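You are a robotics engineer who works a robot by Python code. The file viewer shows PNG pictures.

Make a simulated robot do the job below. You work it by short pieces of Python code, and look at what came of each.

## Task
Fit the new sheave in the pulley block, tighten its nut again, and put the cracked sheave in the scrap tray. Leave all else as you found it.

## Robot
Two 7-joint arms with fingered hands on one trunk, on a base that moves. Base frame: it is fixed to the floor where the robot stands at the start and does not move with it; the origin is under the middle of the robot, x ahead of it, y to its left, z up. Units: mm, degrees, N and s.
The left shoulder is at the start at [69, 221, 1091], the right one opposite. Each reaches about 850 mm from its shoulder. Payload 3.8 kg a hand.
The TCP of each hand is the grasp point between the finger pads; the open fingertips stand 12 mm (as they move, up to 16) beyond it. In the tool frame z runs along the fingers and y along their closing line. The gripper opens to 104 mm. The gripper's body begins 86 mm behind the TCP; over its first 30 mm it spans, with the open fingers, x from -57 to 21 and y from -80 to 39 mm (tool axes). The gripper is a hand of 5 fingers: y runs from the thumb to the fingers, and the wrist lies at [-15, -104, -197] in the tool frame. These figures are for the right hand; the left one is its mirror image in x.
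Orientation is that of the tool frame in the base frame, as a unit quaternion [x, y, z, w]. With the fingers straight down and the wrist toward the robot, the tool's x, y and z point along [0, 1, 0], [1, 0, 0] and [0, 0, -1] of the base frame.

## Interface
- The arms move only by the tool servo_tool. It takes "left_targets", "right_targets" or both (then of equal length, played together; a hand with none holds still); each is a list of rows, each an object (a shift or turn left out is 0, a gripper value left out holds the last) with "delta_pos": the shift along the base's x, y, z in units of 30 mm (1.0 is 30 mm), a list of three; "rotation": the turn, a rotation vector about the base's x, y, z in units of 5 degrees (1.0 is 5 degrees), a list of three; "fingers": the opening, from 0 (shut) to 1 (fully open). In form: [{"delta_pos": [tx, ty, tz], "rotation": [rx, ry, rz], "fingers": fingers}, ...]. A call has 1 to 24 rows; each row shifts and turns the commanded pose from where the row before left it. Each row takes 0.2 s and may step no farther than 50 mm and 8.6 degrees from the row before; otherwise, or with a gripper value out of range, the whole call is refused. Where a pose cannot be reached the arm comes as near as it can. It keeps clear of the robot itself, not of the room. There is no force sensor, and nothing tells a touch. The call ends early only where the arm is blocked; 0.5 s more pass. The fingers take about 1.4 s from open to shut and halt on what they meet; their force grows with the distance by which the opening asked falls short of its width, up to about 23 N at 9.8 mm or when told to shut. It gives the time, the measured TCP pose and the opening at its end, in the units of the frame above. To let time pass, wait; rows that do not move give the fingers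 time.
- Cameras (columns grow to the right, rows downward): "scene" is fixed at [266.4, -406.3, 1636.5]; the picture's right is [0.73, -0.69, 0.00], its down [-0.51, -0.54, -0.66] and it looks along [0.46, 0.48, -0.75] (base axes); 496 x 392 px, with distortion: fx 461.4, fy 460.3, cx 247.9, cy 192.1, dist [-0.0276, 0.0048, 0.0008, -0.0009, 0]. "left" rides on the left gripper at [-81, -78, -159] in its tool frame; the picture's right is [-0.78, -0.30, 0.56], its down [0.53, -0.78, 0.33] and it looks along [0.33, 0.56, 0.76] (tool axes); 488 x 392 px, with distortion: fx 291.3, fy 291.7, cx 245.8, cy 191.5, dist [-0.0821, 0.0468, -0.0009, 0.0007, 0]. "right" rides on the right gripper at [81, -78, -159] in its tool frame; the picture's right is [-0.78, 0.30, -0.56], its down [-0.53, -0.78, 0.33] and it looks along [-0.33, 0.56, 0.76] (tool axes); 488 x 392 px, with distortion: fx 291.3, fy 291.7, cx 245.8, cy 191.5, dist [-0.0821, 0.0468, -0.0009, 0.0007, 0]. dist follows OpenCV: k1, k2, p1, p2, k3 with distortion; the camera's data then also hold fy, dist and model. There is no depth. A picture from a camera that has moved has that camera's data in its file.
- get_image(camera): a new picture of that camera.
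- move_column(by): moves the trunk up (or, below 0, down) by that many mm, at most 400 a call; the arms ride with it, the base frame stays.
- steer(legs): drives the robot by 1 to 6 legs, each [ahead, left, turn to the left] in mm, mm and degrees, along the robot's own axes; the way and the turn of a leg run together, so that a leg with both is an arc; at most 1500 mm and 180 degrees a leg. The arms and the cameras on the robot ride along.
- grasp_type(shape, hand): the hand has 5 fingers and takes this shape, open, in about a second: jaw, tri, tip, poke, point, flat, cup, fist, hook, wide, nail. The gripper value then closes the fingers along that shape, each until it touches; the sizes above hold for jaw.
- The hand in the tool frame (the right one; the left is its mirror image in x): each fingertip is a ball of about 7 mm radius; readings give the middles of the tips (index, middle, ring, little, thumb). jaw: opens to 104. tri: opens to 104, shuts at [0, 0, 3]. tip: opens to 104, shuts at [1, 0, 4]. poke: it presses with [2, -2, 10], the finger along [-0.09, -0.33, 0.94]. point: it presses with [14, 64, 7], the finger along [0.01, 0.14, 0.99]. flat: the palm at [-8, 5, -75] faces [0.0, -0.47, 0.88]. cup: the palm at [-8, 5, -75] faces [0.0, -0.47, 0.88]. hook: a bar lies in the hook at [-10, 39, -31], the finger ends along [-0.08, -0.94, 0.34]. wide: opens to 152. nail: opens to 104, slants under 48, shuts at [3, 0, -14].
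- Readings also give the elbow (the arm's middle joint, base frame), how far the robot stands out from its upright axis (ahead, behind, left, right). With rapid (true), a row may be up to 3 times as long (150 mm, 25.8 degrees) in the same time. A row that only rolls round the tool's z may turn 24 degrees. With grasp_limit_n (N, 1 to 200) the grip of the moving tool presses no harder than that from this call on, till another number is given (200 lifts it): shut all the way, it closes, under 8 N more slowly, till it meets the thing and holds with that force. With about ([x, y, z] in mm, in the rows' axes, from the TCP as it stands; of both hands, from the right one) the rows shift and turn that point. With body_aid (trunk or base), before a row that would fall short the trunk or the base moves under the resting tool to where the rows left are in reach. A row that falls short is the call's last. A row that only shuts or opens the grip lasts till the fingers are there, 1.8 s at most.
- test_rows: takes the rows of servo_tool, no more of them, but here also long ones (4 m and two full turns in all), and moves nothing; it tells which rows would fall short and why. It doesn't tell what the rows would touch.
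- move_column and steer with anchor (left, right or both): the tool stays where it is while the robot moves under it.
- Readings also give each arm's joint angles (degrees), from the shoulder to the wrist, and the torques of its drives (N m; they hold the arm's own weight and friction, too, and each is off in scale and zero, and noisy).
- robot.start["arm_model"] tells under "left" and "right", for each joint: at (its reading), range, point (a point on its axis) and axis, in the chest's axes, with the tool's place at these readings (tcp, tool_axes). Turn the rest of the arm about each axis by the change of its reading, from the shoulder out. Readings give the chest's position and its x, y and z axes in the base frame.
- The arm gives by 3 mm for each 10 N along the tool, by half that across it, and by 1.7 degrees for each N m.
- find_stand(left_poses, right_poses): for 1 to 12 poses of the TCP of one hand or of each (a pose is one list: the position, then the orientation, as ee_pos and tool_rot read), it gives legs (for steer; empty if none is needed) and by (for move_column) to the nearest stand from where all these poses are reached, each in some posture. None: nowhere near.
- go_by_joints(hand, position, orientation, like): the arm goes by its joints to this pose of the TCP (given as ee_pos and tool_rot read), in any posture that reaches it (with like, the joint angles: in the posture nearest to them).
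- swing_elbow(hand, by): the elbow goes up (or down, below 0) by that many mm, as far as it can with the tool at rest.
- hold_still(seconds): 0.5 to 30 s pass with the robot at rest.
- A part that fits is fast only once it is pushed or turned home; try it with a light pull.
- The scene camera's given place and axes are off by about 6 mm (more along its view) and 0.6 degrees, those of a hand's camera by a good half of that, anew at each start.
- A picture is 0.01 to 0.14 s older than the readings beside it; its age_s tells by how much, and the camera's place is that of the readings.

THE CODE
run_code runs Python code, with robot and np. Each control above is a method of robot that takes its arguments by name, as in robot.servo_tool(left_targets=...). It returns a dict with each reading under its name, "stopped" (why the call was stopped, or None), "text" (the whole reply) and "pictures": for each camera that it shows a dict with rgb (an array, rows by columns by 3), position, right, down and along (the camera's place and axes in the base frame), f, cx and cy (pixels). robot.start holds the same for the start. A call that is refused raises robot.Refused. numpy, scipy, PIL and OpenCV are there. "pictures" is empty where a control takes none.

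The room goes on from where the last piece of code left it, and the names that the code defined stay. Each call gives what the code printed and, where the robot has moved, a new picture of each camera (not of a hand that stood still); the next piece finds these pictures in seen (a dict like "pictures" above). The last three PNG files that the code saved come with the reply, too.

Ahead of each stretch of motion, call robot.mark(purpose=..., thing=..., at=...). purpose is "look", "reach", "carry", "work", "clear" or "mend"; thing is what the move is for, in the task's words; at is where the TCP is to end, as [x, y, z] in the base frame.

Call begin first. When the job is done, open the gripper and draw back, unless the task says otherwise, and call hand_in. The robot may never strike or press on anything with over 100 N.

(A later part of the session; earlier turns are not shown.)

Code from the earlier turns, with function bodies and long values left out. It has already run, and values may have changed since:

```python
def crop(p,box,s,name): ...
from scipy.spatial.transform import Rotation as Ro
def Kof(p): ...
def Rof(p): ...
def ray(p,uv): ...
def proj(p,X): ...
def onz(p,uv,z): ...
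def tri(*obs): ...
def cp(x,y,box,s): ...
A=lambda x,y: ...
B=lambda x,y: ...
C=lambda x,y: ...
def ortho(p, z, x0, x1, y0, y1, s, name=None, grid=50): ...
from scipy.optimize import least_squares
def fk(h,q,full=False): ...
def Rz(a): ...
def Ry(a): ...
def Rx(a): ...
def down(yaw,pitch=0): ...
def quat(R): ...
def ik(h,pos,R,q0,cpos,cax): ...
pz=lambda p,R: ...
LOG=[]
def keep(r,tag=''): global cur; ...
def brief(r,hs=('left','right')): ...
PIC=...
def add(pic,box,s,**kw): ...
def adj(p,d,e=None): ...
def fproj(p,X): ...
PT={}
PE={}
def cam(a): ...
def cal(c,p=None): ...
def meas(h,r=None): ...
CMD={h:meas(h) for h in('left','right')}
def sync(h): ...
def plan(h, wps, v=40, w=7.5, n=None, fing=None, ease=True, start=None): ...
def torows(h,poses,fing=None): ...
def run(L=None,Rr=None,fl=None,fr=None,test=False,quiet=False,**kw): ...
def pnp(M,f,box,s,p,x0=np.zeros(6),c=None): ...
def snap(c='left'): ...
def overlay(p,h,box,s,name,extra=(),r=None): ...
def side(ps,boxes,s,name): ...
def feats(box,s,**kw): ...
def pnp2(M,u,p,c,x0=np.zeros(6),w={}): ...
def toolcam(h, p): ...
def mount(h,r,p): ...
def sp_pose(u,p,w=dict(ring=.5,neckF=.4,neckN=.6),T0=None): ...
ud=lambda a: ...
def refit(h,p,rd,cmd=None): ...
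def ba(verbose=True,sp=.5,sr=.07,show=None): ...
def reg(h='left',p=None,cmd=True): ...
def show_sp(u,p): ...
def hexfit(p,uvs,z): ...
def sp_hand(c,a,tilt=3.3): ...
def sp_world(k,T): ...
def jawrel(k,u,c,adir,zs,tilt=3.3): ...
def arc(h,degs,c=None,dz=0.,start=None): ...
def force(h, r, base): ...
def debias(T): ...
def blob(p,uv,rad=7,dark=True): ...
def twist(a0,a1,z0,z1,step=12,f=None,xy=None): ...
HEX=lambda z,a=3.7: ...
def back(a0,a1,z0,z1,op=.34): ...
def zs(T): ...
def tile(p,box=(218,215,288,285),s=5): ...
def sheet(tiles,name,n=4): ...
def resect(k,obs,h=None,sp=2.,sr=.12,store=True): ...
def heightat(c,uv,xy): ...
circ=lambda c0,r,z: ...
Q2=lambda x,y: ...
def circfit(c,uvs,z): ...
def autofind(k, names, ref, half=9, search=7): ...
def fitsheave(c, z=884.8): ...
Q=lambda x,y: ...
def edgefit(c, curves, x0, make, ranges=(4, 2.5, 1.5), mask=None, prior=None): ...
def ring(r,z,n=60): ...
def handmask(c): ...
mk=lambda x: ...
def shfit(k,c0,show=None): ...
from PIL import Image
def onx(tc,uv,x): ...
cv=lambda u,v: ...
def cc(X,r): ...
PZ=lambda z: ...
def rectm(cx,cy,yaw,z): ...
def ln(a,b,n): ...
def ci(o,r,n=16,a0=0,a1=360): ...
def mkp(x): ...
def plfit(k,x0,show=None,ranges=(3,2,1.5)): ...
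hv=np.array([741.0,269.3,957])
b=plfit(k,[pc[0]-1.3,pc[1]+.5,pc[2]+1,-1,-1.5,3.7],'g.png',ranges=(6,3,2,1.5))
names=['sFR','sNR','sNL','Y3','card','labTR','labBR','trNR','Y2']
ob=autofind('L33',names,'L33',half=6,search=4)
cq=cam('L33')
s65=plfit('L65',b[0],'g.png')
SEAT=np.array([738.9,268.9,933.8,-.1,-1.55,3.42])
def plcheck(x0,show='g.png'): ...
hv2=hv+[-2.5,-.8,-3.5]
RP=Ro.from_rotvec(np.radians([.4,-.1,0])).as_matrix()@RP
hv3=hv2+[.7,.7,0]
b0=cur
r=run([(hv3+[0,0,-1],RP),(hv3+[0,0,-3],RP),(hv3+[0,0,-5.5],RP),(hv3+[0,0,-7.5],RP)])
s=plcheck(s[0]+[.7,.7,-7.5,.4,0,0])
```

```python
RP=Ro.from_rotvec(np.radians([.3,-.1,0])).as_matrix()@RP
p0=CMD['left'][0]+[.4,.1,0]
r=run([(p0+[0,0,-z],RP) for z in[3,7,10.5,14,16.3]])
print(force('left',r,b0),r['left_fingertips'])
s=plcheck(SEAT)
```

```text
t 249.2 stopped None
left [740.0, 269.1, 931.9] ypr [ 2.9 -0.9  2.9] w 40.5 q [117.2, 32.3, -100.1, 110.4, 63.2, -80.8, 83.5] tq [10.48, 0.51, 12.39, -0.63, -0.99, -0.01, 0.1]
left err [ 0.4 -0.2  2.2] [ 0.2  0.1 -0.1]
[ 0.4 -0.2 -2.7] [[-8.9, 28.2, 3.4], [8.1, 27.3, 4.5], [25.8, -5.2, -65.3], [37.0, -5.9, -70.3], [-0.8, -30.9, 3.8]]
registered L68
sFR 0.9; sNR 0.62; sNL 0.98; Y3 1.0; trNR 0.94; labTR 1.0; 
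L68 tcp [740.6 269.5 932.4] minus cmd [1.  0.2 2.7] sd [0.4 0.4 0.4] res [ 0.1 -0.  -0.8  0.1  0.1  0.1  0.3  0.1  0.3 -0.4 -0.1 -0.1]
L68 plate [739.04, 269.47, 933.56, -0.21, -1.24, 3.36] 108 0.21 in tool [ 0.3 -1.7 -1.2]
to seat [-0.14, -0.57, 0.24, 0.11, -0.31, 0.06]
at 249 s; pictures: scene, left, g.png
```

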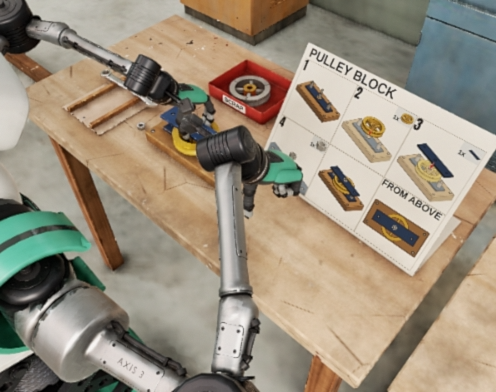

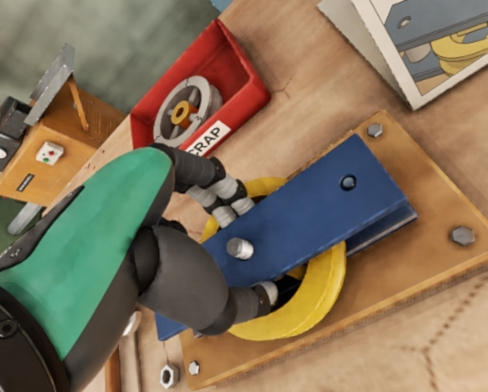

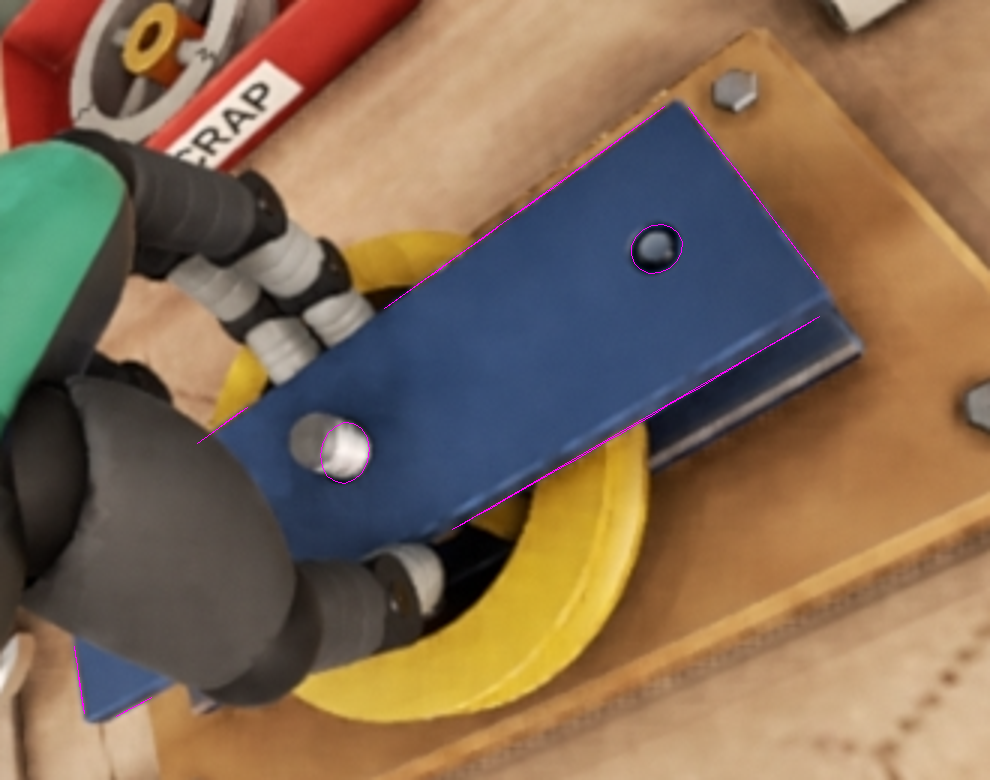

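```python
print([ (k_,p['tcp'][0].round(1).tolist()) for k_,(h,p) in PIC.items() if h=='left' and 'tcp' in p and k_[1:].isdigit() and 19<=int(k_[1:])<=29])
ims=[np.array(Image.fromarray(PIC[k_][1]['rgb']).crop((195,200,305,300)).resize((440,400),Image.BICUBIC)) for k_ in['L22','L23','L24','L25','L26','L27']]
Image.fromarray(np.vstack([np.hstack(ims[:3]),np.hstack(ims[3:])])).save('n.png')
for tag,rr in LOG:
    if 'left_fingertips' in rr and rr['left_shape']=='tri' and rr['time_s']<160: print(rr['time_s'],rr['left_ee_pos'],round(float(np.degrees(np.arctan2(*meas('left',rr)[1][[1,0],1])))),rr['left_width'],rr['left_fingertips'][0],rr['left_fingertips'][1],rr['left_fingertips'][4])
ortho(cam('L63'),869.8,671,711,418,458,15,'o.png',grid=10)
```

```text
[('L19', [755.3, 585.8, 889.6]), ('L20', [739.2, 268.6, 967.1]), ('L22', [738.5, 268.8, 945.5]), ('L23', [739.7, 269.1, 946.4]), ('L24', [739.7, 269.0, 946.0]), ('L25', [739.3, 269.2, 952.9]), ('L26', [739.5, 269.6, 962.5]), ('L27', [690.7, 436.9, 872.8]), ('L28', [690.5, 437.2, 870.6]), ('L29', [739.4, 265.0, 955.7])]
3.4 [766.8, 433.7, 1048.5] 0 101.9 [-6.7, 58.0, 3.7] [9.9, 59.2, 4.2] [0.1, -59.0, 2.7]
5.2 [753.5, 600.6, 936.1] 4 46.4 [-8.6, 29.8, 4.2] [9.1, 30.8, 4.6] [0.2, -31.0, 3.2]
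6.5 [752.5, 602.6, 885.9] 4 40.0 [-8.9, 26.2, 4.1] [8.8, 27.4, 4.1] [-0.3, -26.6, 3.2]
9.1 [752.4, 600.7, 885.5] 4 1.9 [-1.0, 4.9, 4.5] [11.2, -1.9, 0.4] [-1.3, -1.4, -1.3]
11.4 [767.0, 602.6, 889.4] 4 32.7 [-8.6, 24.4, 4.0] [8.9, 22.8, 4.1] [-0.4, -23.7, 2.9]
12.8 [780.1, 596.1, 900.0] 4 32.7 [-8.6, 24.4, 4.0] [8.9, 22.8, 4.1] [-0.4, -23.7, 2.9]
46.3 [753.9, 584.5, 929.2] 1 96.6 [-8.6, 57.3, 3.4] [7.1, 58.5, 3.8] [0.1, -59.0, 2.8]
51.4 [739.1, 269.0, 967.6] -146 38.1 [-9.0, 26.3, 3.9] [9.0, 26.1, 2.5] [0.1, -26.6, 2.0]
52.5 [738.3, 270.6, 944.9] -146 27.8 [-8.9, 19.8, 3.5] [9.4, 21.2, 4.0] [0.9, -19.7, 1.5]
53.6 [737.9, 268.4, 946.3] -146 11.7 [-9.3, 11.1, 5.3] [9.1, 15.3, 3.8] [0.0, -17.1, 4.2]
58.2 [739.4, 268.9, 947.9] 94 13.3 [-9.4, 11.7, 2.7] [8.5, 12.9, 3.4] [0.0, -15.1, 2.6]
64.3 [740.2, 269.4, 947.2] -146 11.5 [-9.0, 12.7, 3.7] [9.0, 13.4, 4.5] [0.0, -15.1, 2.6]
68.2 [740.5, 270.5, 947.8] 94 11.8 [-8.9, 11.2, 4.1] [8.1, 12.7, 3.2] [-0.9, -14.8, 2.7]
74.7 [739.2, 271.3, 945.6] -147 11.9 [-8.9, 11.2, 4.1] [7.7, 14.3, 4.0] [-0.1, -14.9, 2.3]
78.6 [740.5, 270.9, 947.1] 94 10.7 [-8.6, 10.0, 3.5] [8.7, 12.9, 3.8] [-0.1, -14.9, 2.3]
84.7 [739.2, 270.6, 945.7] -146 14.8 [-8.9, 12.6, 4.4] [8.7, 14.0, 4.7] [-0.8, -16.9, 3.0]
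88.6 [739.3, 269.7, 948.4] 94 13.7 [-9.2, 12.1, 2.8] [9.5, 12.9, 3.5] [-1.0, -15.3, 3.4]
94.7 [738.0, 270.3, 947.6] -146 12.4 [-8.5, 11.3, 3.5] [7.8, 14.5, 4.2] [-1.0, -15.3, 3.4]
98.5 [742.9, 270.2, 948.4] 94 12.0 [-8.8, 9.9, 4.2] [9.5, 12.8, 3.4] [-0.3, -16.0, 3.2]
104.6 [737.3, 268.8, 948.4] -146 13.1 [-9.6, 9.6, 4.8] [9.5, 12.8, 3.4] [0.2, -17.7, 1.8]
108.7 [740.2, 269.7, 949.8] 94 10.7 [-9.4, 9.7, 4.1] [8.4, 11.5, 5.0] [-0.2, -16.1, 2.7]
114.8 [738.6, 269.9, 951.3] -146 10.6 [-8.6, 11.0, 4.8] [9.5, 12.3, 3.9] [-0.4, -17.9, 3.7]
118.6 [739.3, 270.4, 950.9] 94 10.7 [-9.2, 11.0, 3.5] [9.3, 11.5, 4.3] [-1.0, -15.8, 4.2]
124.7 [739.5, 269.3, 952.6] -146 11.0 [-8.5, 11.1, 4.4] [9.3, 12.2, 5.3] [-1.0, -15.9, 2.5]
128.7 [741.0, 269.9, 952.8] 94 11.9 [-10.0, 9.9, 2.4] [8.2, 12.2, 5.2] [-1.0, -15.9, 2.5]
135.0 [740.4, 270.2, 953.2] -146 11.3 [-7.6, 12.0, 5.2] [8.8, 12.9, 2.5] [-1.0, -15.9, 2.5]
138.9 [740.1, 270.1, 954.2] 94 12.7 [-9.2, 10.4, 3.2] [8.9, 11.9, 3.9] [1.4, -16.2, 3.1]
145.0 [739.3, 269.8, 954.7] -146 9.8 [-8.4, 11.1, 3.7] [9.0, 13.2, 5.2] [0.0, -16.9, 3.5]
147.5 [740.0, 267.9, 950.5] -146 13.1 [-8.4, 11.1, 3.7] [9.0, 13.3, 3.7] [-0.8, -15.6, 3.4]
148.8 [739.5, 271.1, 963.2] -146 12.5 [-8.4, 11.1, 3.7] [9.0, 13.3, 3.7] [-0.8, -15.6, 3.4]
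152.5 [691.1, 437.4, 874.4] -56 12.4 [-8.4, 11.1, 3.7] [9.0, 13.3, 3.7] [-0.8, -15.6, 3.4]
154.4 [690.0, 437.5, 873.1] -56 30.1 [-10.0, 22.8, 4.2] [8.9, 23.4, 4.1] [0.4, -23.6, 2.6]
155.8 [700.1, 405.9, 972.8] -41 44.7 [-8.9, 31.5, 3.5] [8.9, 29.7, 3.6] [0.1, -31.3, 3.1]
at 249 s; pictures: n.png, o.png
```

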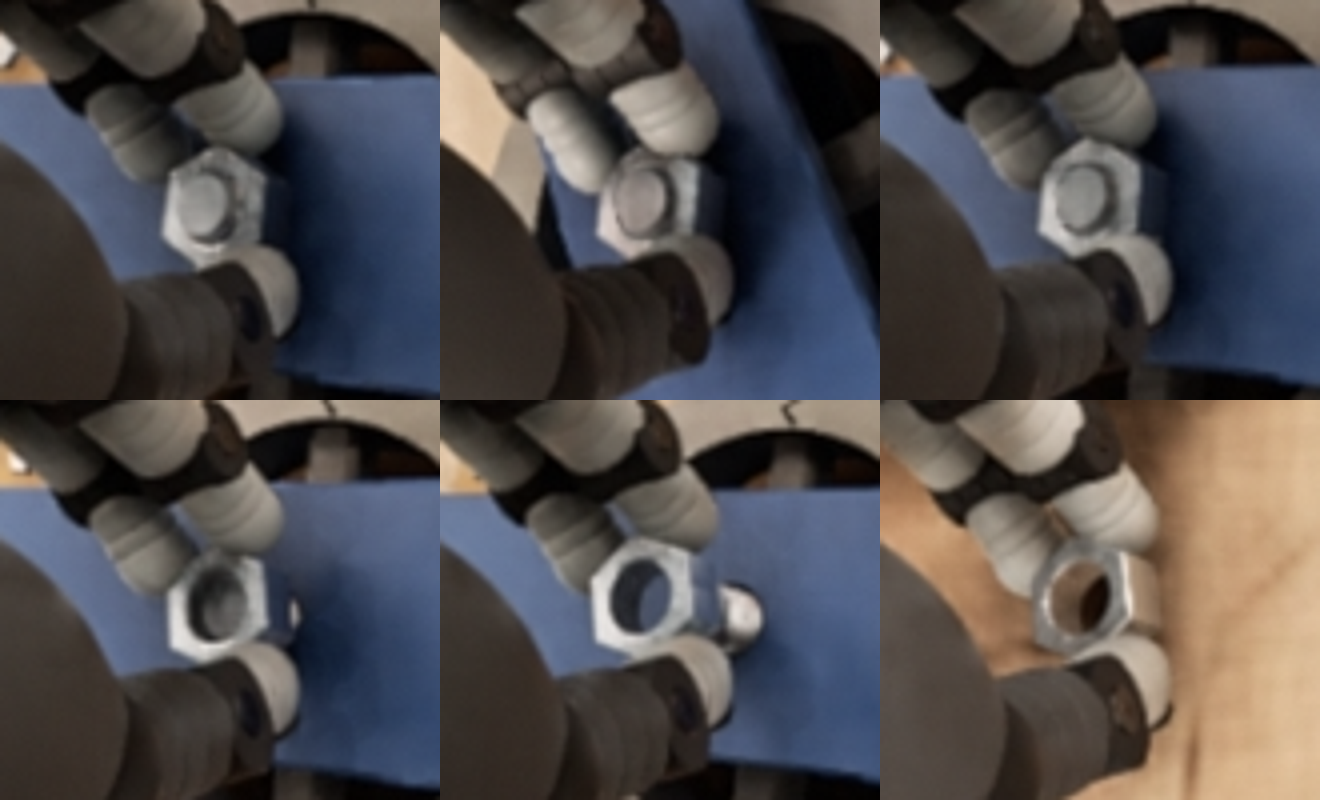

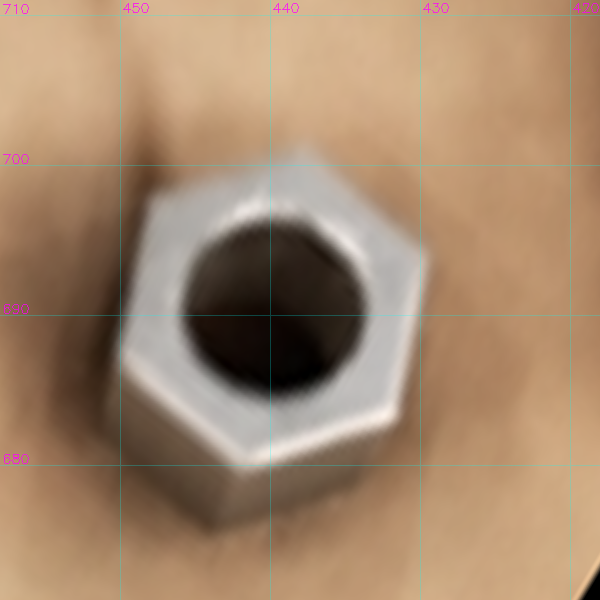

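```python
p0=CMD['left'][0]
robot.mark(purpose='clear',thing='top plate',at=[738,275,965])
r=run([(p0+[0,0,.5],RP,.55),(p0+[0,0,8],RP,.55),(p0+[0,0,22],down(3.5,1),.55),(p0+[-2,8,35],down(6,0),.55)],quiet=True)
RN=down(49.4,0);NG=np.array([690.6,437.5,868.6])
robot.mark(purpose='reach',thing='nut',at=NG.round().tolist())
P_=plan('left',[([712,380,962],down(33)),([693,432,925],down(48)),(NG+[0,0,22],RN)],v=34,w=7.5)
r=run(P_,fl=.33,grasp_limit_n=7)
k=reg('left');c=cam(k);print(c['tcp'][0]-CMD['left'][0],r['left_fingertips'])
def hexm(o,a): return np.array([np.array(o)+[10.97*np.cos(np.radians(a+60*i)),10.97*np.sin(np.radians(a+60*i)),0] for i in range(6)])
overlay(c,'left',(190,170,330,310),6,'f.png',extra=[hexm([691,438.3,869.8],-10.6),cc([691,438.3,869.8],6)])
```

```text
t 253.4 stopped None
left [691.7, 434.3, 892.9] ypr [49.4 -0.1  0. ] w 34.8 q [116.2, 52.0, -105.6, 123.0, 62.8, -100.0, 118.4] tq [8.57, -1.68, 9.32, -0.23, -0.51, -0.27, 0.05]
left err [ 1.1 -3.2  2.3] [ 0.1 -0.  -0. ]
registered L69
[ 0.5 -0.8  2.3] [[-9.4, 23.8, 4.1], [8.7, 23.7, 2.8], [25.0, -7.2, -56.0], [35.9, -8.2, -61.4], [0.0, -25.8, 3.4]]
at 253 s; pictures: scene, left, f.png
```

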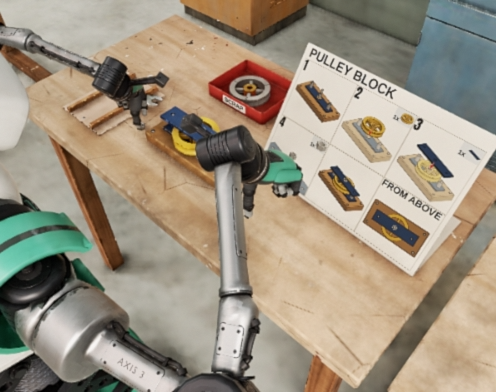

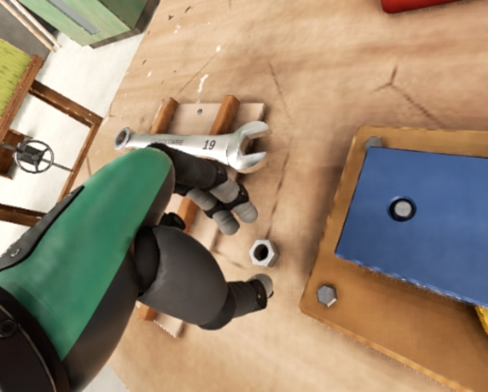

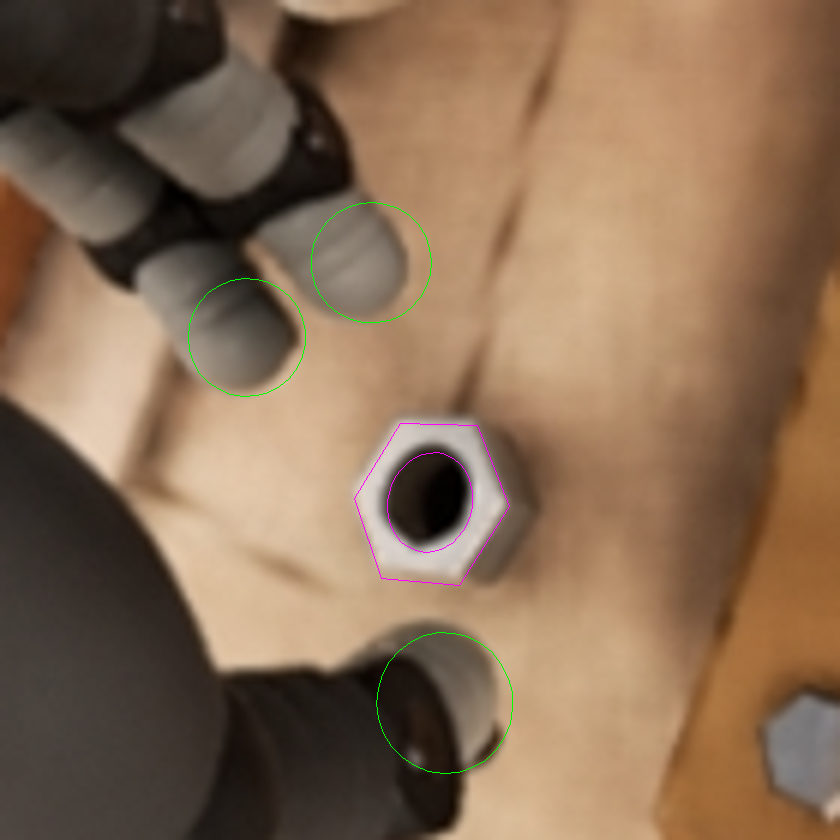

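```python
NG=NG+[-.6,.8,0]
r=run([(NG+[0,0,13],RN),(NG+[0,0,4],RN),(NG,RN),(NG,RN,0.),(NG,RN,0.)],grasp_limit_n=7)
print(r['left_fingertips'],r['left_width'])
k=reg('left');t1=tile(cam(k),(205,205,305,305),5)
robot.mark(purpose='carry',thing='nut',at=[739,269,950])
r=run([(NG+[0,0,5],RN),(NG+[0,0,15],RN),(NG+[0,0,28],RN)])
print(r['left_fingertips'],r['left_width'])
k=reg('left');sheet([t1,tile(cam(k),(205,205,305,305),5)],'n.png',2)
```

```text
t 255.7 stopped None
left [690.4, 435.6, 872.2] ypr [49.4  0.1 -0.1] w 12.5 q [115.0, 51.7, -108.3, 123.1, 60.7, -97.7, 120.1] tq [6.79, -1.1, 8.51, -0.1, -0.55, -0.3, 0.07]
left err [ 0.4 -2.7  3.6] [-0.1 -0.1 -0. ]
[[-7.9, 11.5, 3.9], [8.3, 13.4, 3.5], [24.7, -6.5, -57.5], [35.3, -7.8, -64.0], [-0.8, -15.2, 3.0]] 12.5
registered L70
t 256.7 stopped None
left [690.1, 437.2, 900.1] ypr [49.4 -0.  -0.1] w 12.5 q [117.1, 52.3, -105.7, 123.2, 63.5, -100.0, 118.0] tq [7.83, -1.88, 10.22, -0.22, -0.53, -0.35, 0.06]
left err [ 0.1 -1.1  3.5] [-0.  -0.1 -0. ]
[[-7.9, 11.5, 3.9], [9.2, 13.3, 4.0], [25.0, -5.4, -64.6], [37.0, -5.6, -68.6], [0.2, -16.3, 2.4]] 12.5
registered L71
at 257 s; pictures: scene, left, n.png
```

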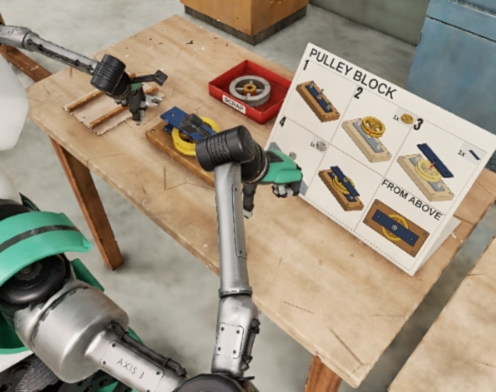

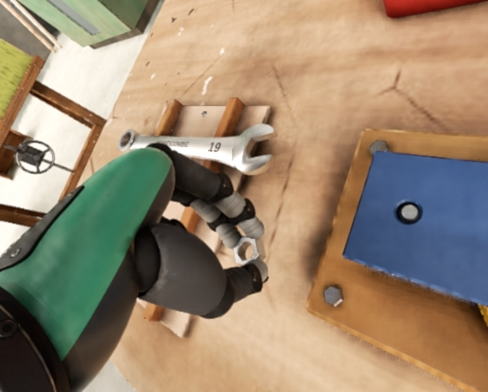

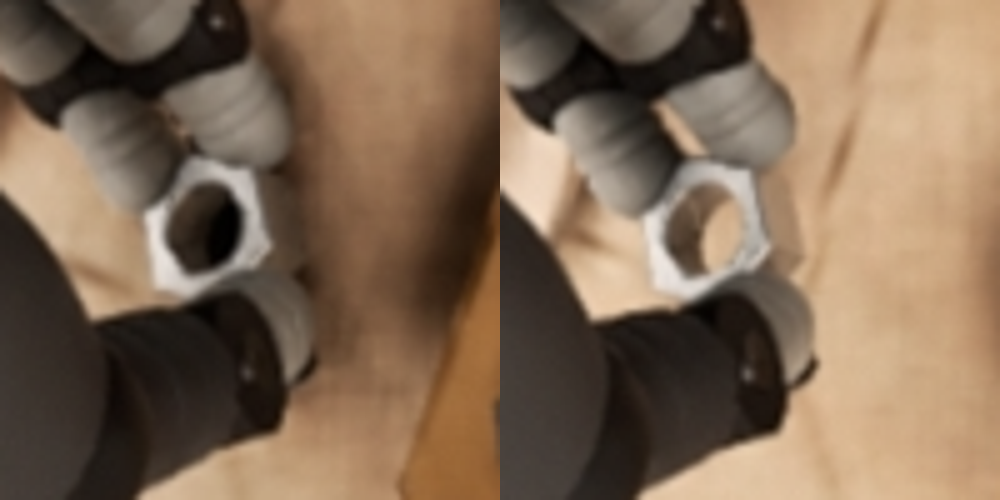

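```python
RS=down(93.7,0)
hv=np.array([738.7,269.0,960])
P_=plan('left',[([694,425,945],down(57)),([705,385,968],down(68)),([735,285,968],down(90)),(hv,RS)],v=34,w=7.5)
print(len(P_))
r=run(P_)
print(r['left_fingertips'],r['left_width'])
k=reg('left');c=cam(k)
ex=[cc([739.5,268.8,945.3],6),cc([739.5,268.8,932.2],6.5),cc([734.6,346.6,932],4.7),cc([744.6,191,932],4.7)]+[cc(PT[n],5) for n in['sFL','sNL','sFR','sNR']]+[cc(PT[n],1) for n in['Y1','Y3','Y4','card']]
overlay(c,None,(160,60,488,392),3,'f.png',extra=ex)
overlay(c,None,(215,215,295,285),12,'g.png',extra=ex)
```

```text
8
t 259.3 stopped None
left [741.3, 268.7, 962.3] ypr [93.4  0.   0. ] w 13.5 q [127.2, 1.3, -115.3, 68.9, 105.6, -111.3, 150.1] tq [11.2, 1.83, 6.74, -1.74, -0.41, -0.57, 0.03]
left err [ 2.6 -0.3  2.3] [ 0.   0.  -0.3]
[[-8.3, 11.5, 4.1], [9.2, 13.3, 4.0], [25.1, -3.7, -64.1], [35.9, -6.0, -68.6], [1.1, -16.7, 2.9]] 13.5
registered L72
at 259 s; pictures: scene, left, f.png, g.png
```

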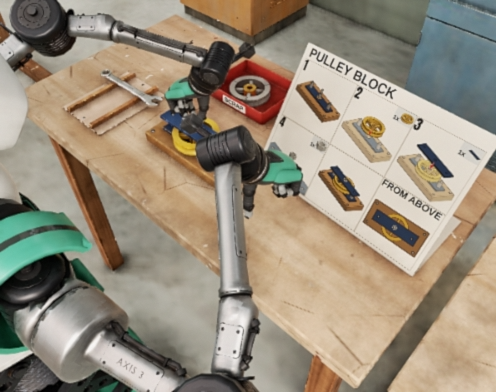

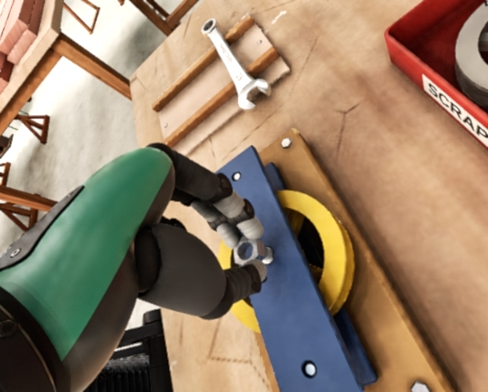

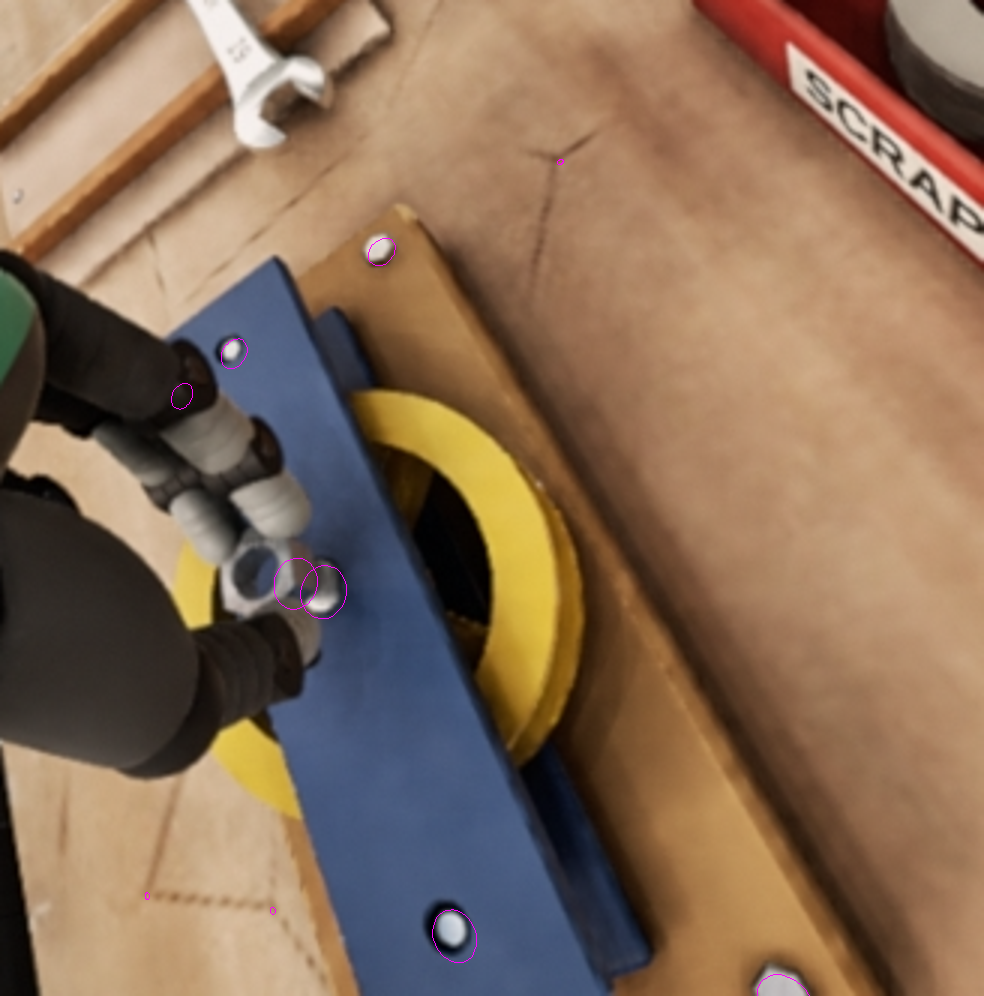

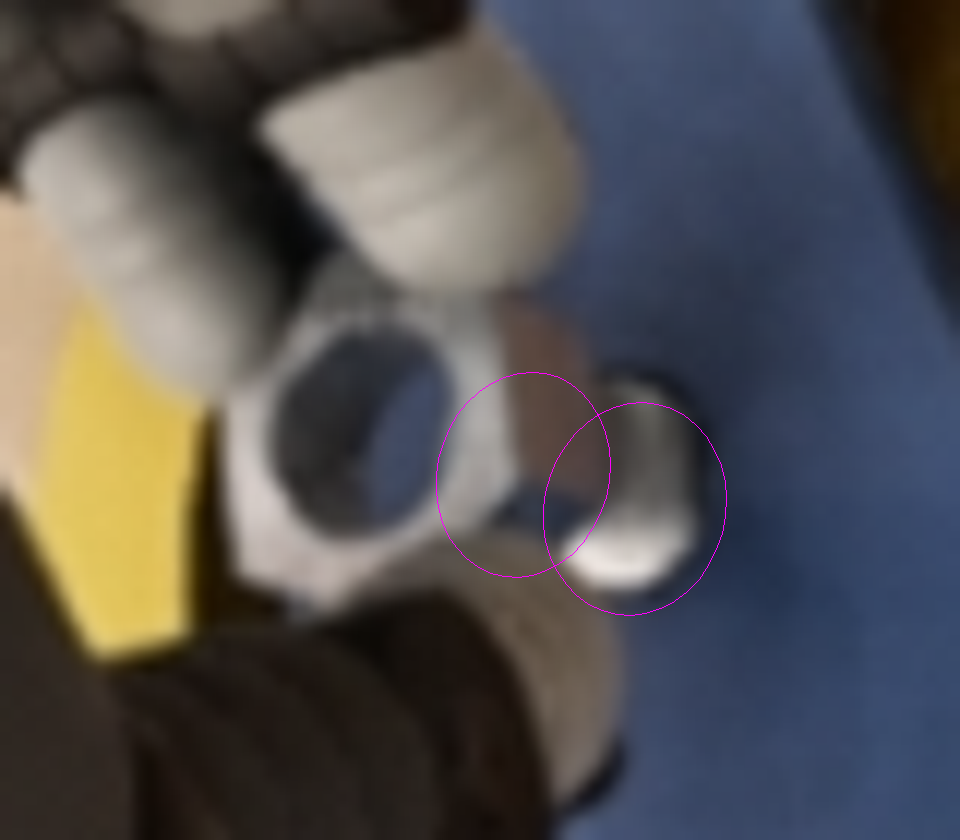

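```python
B=(160,60,488,392)
ob=feats(B,3,sFL=(379,248),hL=(231,349),hR=(451,928),Y1=(556,158))
PT['sbase']=np.array([739.5,268.8,932.2]);ob['sbase']=cp(620,486,(215,215,295,285),12)
resect('L72',ob);c=cam('L72');tc=toolcam('left',c);Rt=Rof(c).T@Rof(tc);pt=c['position']-Rt@tc['position']
for zt in[.7,1.2,1.7]:
    X=onz(tc,cp(364,432,(215,215,295,285),12),zt);print(zt,X,'world',pt+Rt@X)
for kk,uv in[('L70',(205,228)),('L71',(209,228))]:
    print(kk,onz(tc,cp(*uv,(205,205,305,305),5),1.2))
for kk,uv in [('L22',(205,205)),('L24',(205,197)),('L25',(218,203)),('L26',(200,197))]:
    print(kk,onz(tc,cp(*uv,(195,200,305,300),4),1.2))
```

```text
L72 tcp [740.2 268.3 962. ] minus cmd [ 1.5 -0.7  2. ] sd [0.5 0.4 0.5] res [-0.1 -0.1  0.   0.1 -0.2  0.   0.3  0.   0.1 -0. ]
0.7 [ 1.  -1.1  0.7] world [739.4 267.1 961.2]
1.2 [ 1.3 -0.9  1.2] world [739.1 267.3 960.7]
1.7 [ 1.5 -0.6  1.7] world [738.8 267.5 960.2]
L70 [ 0.7 -0.9  1.2]
L71 [ 0.1 -1.2  1.2]
L22 [ 0.6 -1.4  1.2]
L24 [ 0.2 -0.2  1.2]
L25 [-1.8 -2.3  1.2]
L26 [1.  0.3 1.2]
at 259 s; pictures: none, as the robot has not moved
```

```python
hv2=hv+[.8,1.4,0];b0=cur
r=run([(hv2+[0,0,-1.5],RS),(hv2+[0,0,-4],RS),(hv2+[0,0,-6.5],RS),(hv2+[0,0,-8],RS)])
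print(force('left',r,b0),r['left_fingertips'])
k=reg('left');ob=autofind(k,['sFL','hL','hR','Y1'],'L72',half=6,search=4);print(ob)
c=cam(k);overlay(c,None,(160,60,488,392),3,'f.png',extra=ex);crop(c,(215,215,295,285),12,'g.png')
```

```text
t 260.6 stopped None
left [742.0, 271.6, 955.6] ypr [93.4  0.   0. ] w 13.2 q [126.6, 1.7, -115.5, 69.4, 105.1, -110.7, 150.5] tq [9.76, 0.78, 6.51, -1.31, -0.13, -0.19, 0.06]
left err [2.5 1.2 3.6] [ 0.   0.  -0.3]
[-0.1 -1.  -2.8] [[-8.3, 11.5, 4.1], [8.9, 14.1, 3.8], [25.1, -5.1, -64.7], [35.9, -6.0, -68.6], [-0.2, -15.4, 3.5]]
registered L73
sFL 0.98; hL 0.94; hR 0.99; Y1 0.99; {'sFL': array([283.5, 141.8]), 'hL': array([232.4, 176.4]), 'hR': array([306.4, 375.6]), 'Y1': array([344.2, 111.3])}
at 261 s; pictures: scene, left, f.png, g.png
```

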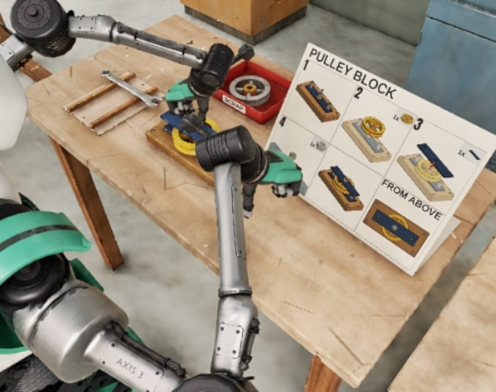

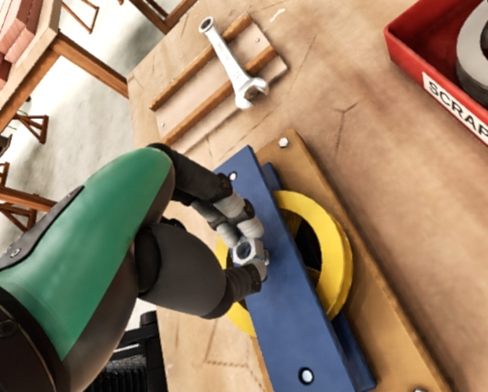

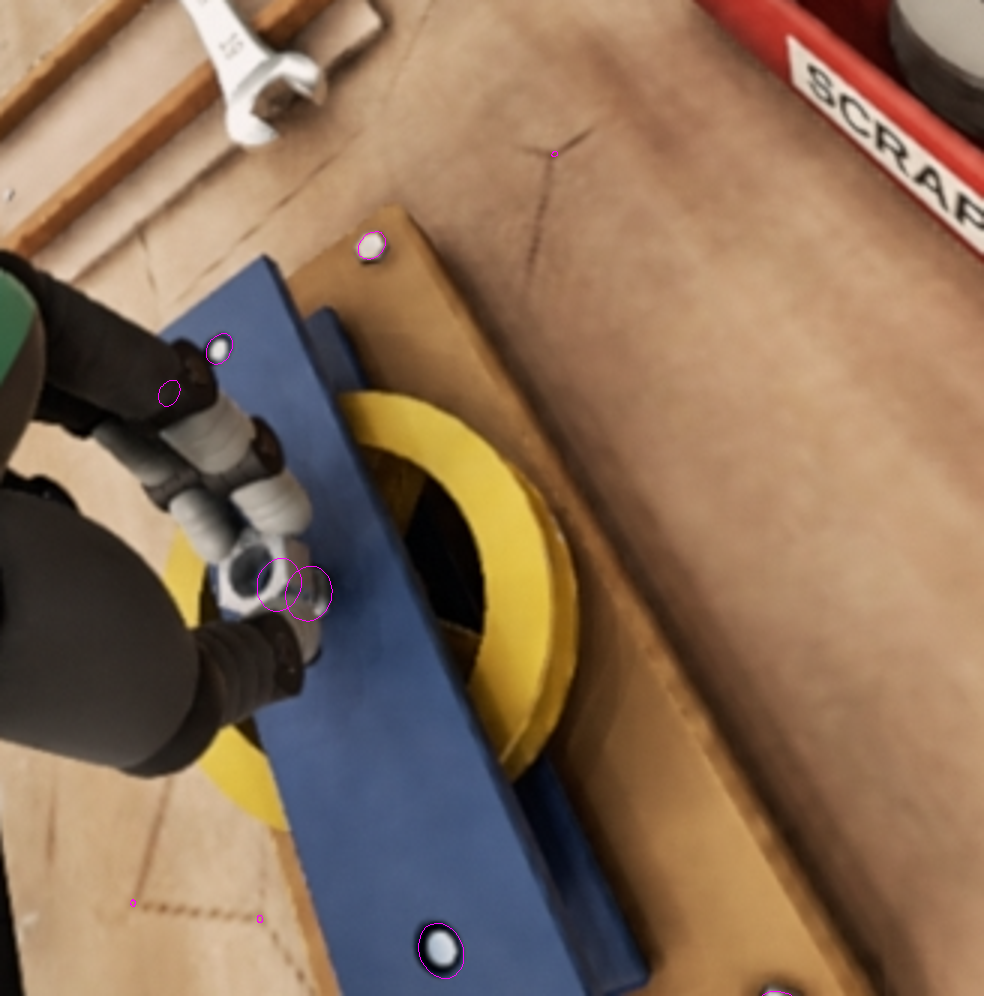

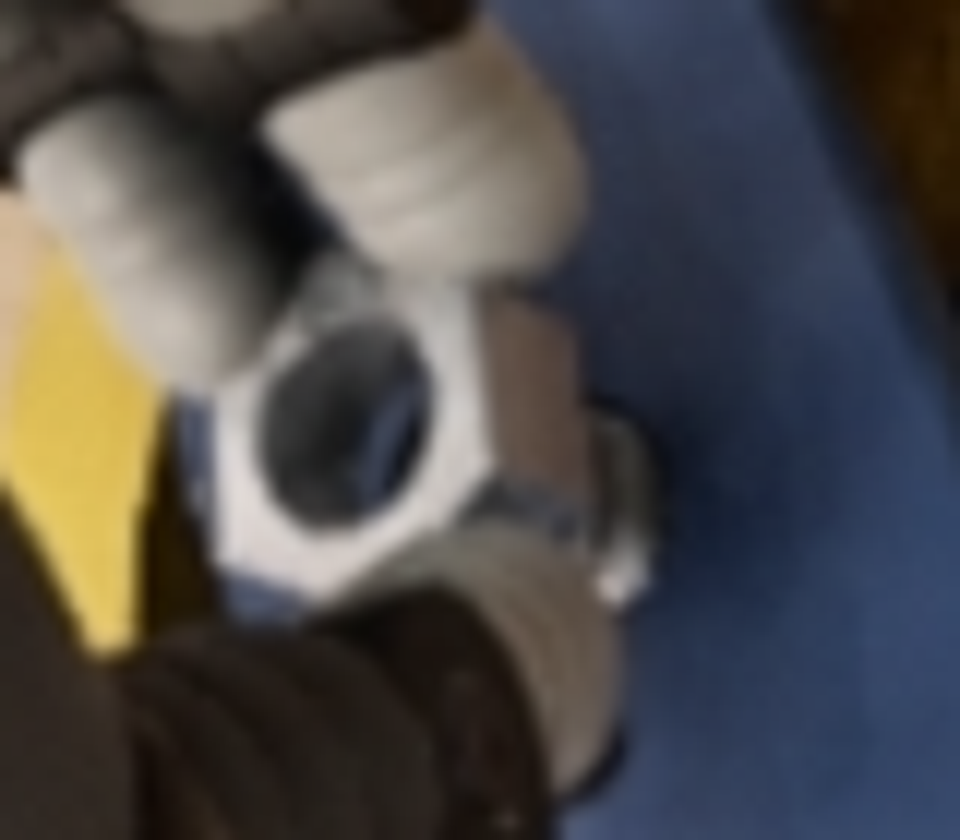

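```python
resect('L73',ob);c=cam('L73')
BX=(215,215,295,285)
def nutfit(k,top,bot,hole,x0,show=None,BX=BX,S=12):
    c=cam(k)
    def mdl(x):
        R=Ro.from_rotvec(np.radians([x[3],x[4],0])).as_matrix()@Rz(x[5])
        T=hexm([0,0,0],0)@R.T+x[:3];Bt=hexm([0,0,-10],0)@R.T+x[:3];return T,Bt,R
    def f(x):
        T,Bt,R=mdl(x)
        e=[fproj(c,T[i])[0]-cp(*u,BX,S) for i,u in top.items()]+[fproj(c,Bt[i])[0]-cp(*u,BX,S) for i,u in bot.items()]+[2*(fproj(c,x[:3])[0]-cp(*hole,BX,S))]
        return np.r_[np.ravel(e)/.4,(x[2]-x0[2])/.6]
    s=least_squares(f,x0);T,Bt,R=mdl(s.x);print(k,'top',s.x.round(1).tolist(),'bottom',Bt.mean(0),'res',np.abs(s.fun).max().round(1))
    if show:overlay(c,None,BX,S,show,extra=[T,Bt,cc([0,0,0],6.2)@R.T+s.x[:3],cc([739.5,268.8,945.3],6),cc([739.5,268.8,932.2],6)])
    return s.x
x=nutfit('L73',{0:(338,248),5:(475,285),4:(497,468),2:(222,560),1:(213,385)},{5:(575,325),4:(590,512)},(345,422),np.array([740,270,955.3,0,0,85]),'g.png')
x=nutfit('L72',{0:(345,250),5:(497,290),4:(517,478),2:(240,575),1:(222,395)},{5:(590,335),4:(607,515)},(364,432),np.array([740,270,960.7,0,0,85]),'f.png')
```

```text
L73 tcp [741.  270.8 955.9] minus cmd [1.5 0.4 3.9] sd [0.5 0.5 0.5] res [-0.1 -0.1  0.4 -0.1 -0.1  0.1 -0.1 -0. ]
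L73 top [738.9, 270.8, 954.8, -6.5, -2.1, 81.9] bottom [739.3 269.7 944.9] res 1.9
L72 top [738.9, 267.5, 960.4, -4.7, -0.3, 82.8] bottom [738.9 266.7 950.4] res 2.1
at 261 s; pictures: g.png, f.png
```

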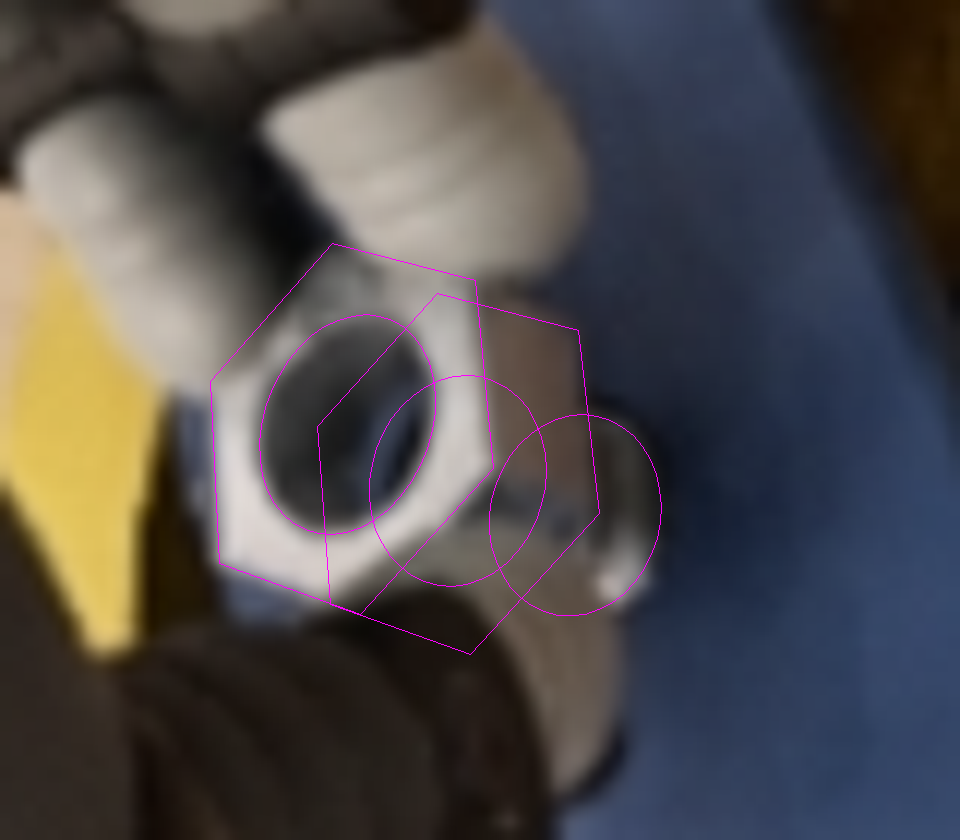

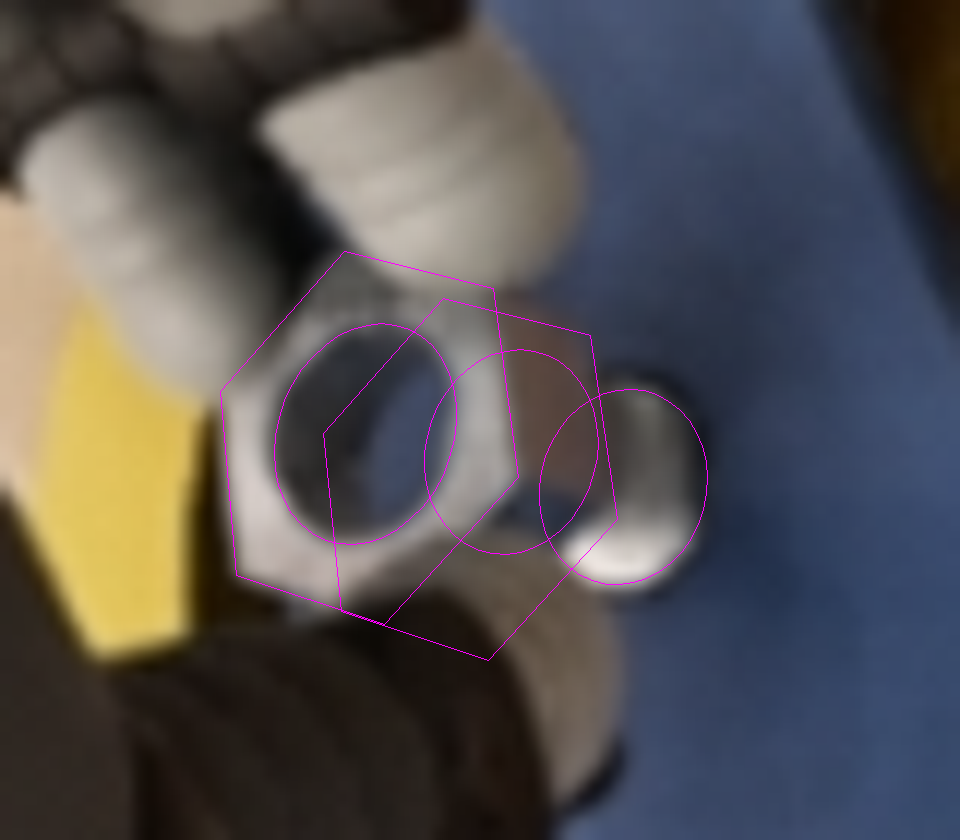

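```python
hv3=np.r_[hv2[:2]+[.7,-1.4],0];RS2=Rx(2.5)@RS
r=run([(hv3+[0,0,953.3],RS2),(hv3+[0,0,952],RS2),(hv3+[0,0,950.5],RS2),(hv3+[0,0,949.3],RS2)])
print(force('left',r,b0),r['left_fingertips'])
k=reg('left');ob=autofind(k,['sFL','hL','hR','Y1'],'L72',half=6,search=4);resect(k,ob)
c=cam(k);overlay(c,None,BX,12,'g.png',extra=[cc([739.5,268.8,945.3],6),cc([739.5,268.8,932.2],6)])
```

```text
t 261.9 stopped None
left [742.2, 268.2, 952.6] ypr [93.9 -2.5 -0.3] w 12.3 q [125.9, -0.5, -116.4, 67.8, 104.5, -112.2, 151.0] tq [10.31, 1.01, 6.91, -1.48, -0.03, -0.98, 0.02]
left err [ 2.  -0.8  3.3] [ 0.  -0.2  0.2]
[-2.4  0.6 -0.1] [[-8.4, 10.1, 3.7], [9.4, 12.3, 2.7], [25.2, -4.2, -64.1], [37.1, -6.0, -69.1], [-0.9, -15.7, 3.2]]
registered L74
sFL 0.98; hL 0.93; hR 1.0; Y1 0.99; L74 tcp [741.2 269.1 951.5] minus cmd [1.  0.1 2.2] sd [0.5 0.4 0.5] res [-0.  -0.   0.2  0.   0.1  0.  -0.3 -0.1]
at 262 s; pictures: scene, left, g.png
```

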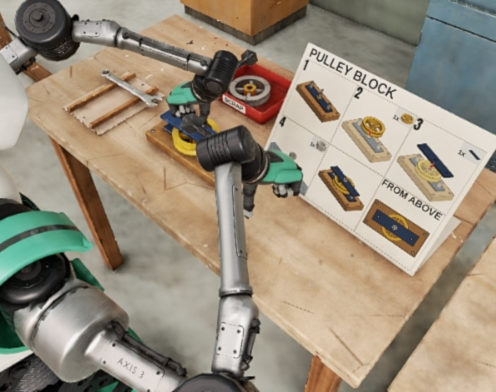

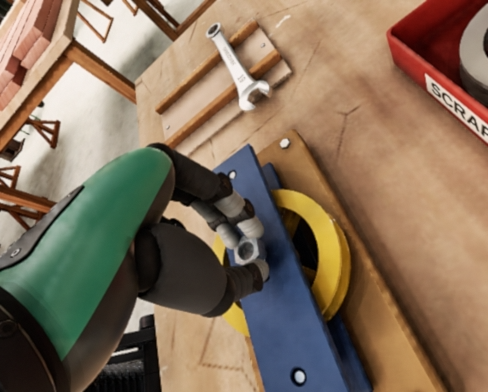

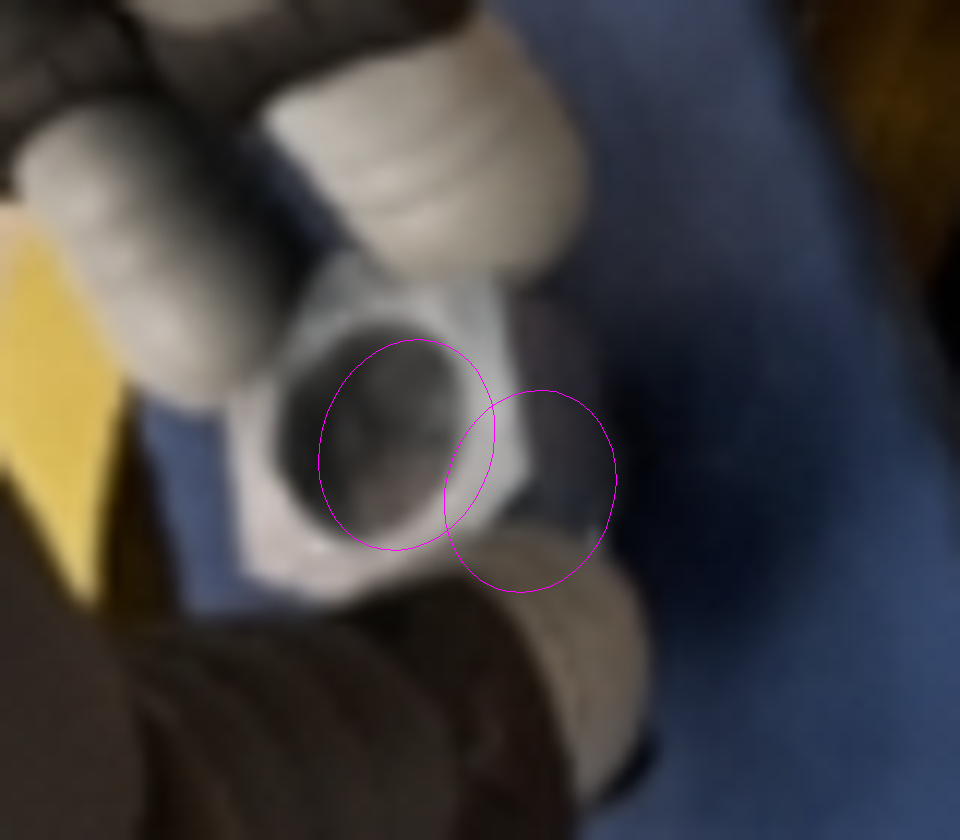

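```python
robot.mark(purpose='work',thing='nut',at=[739,269,946])
T=twist(93.7,-146.3,946.6,945.4)
for i in range(len(T)): T[i]=(T[i][0]+np.r_[np.array([1.2,0])*max(0,1-i/10),0],T[i][1])
T=[(np.r_[hv3[:2],947.6],RS)]+T
r=run(T)
print(force('left',r,b0),r['left_fingertips'])
k=reg('left');c=cam(k);TL=[tile(c)]
overlay(c,None,BX,12,'g.png',extra=[cc([739.5,268.8,945.3],6),cc([739.5,268.8,932.2],6)])
```

```text
t 266.7 stopped None
left [739.7, 270.5, 948.7] ypr [-146.2   -0.4    0.5] w 13.1 q [107.9, 15.7, -90.7, 54.2, 130.7, -103.6, -102.0] tq [11.64, -2.02, 8.16, 0.43, 0.61, 0.43, -0.06]
left err [1.  1.5 3.3] [-0.6  0.1  0.1]
[-0.9 -7.  -0.3] [[-8.6, 10.9, 3.3], [9.4, 12.3, 2.7], [25.3, -4.0, -65.5], [37.6, -4.8, -70.0], [0.5, -15.9, 3.6]]
registered L75
at 267 s; pictures: scene, left, g.png
```

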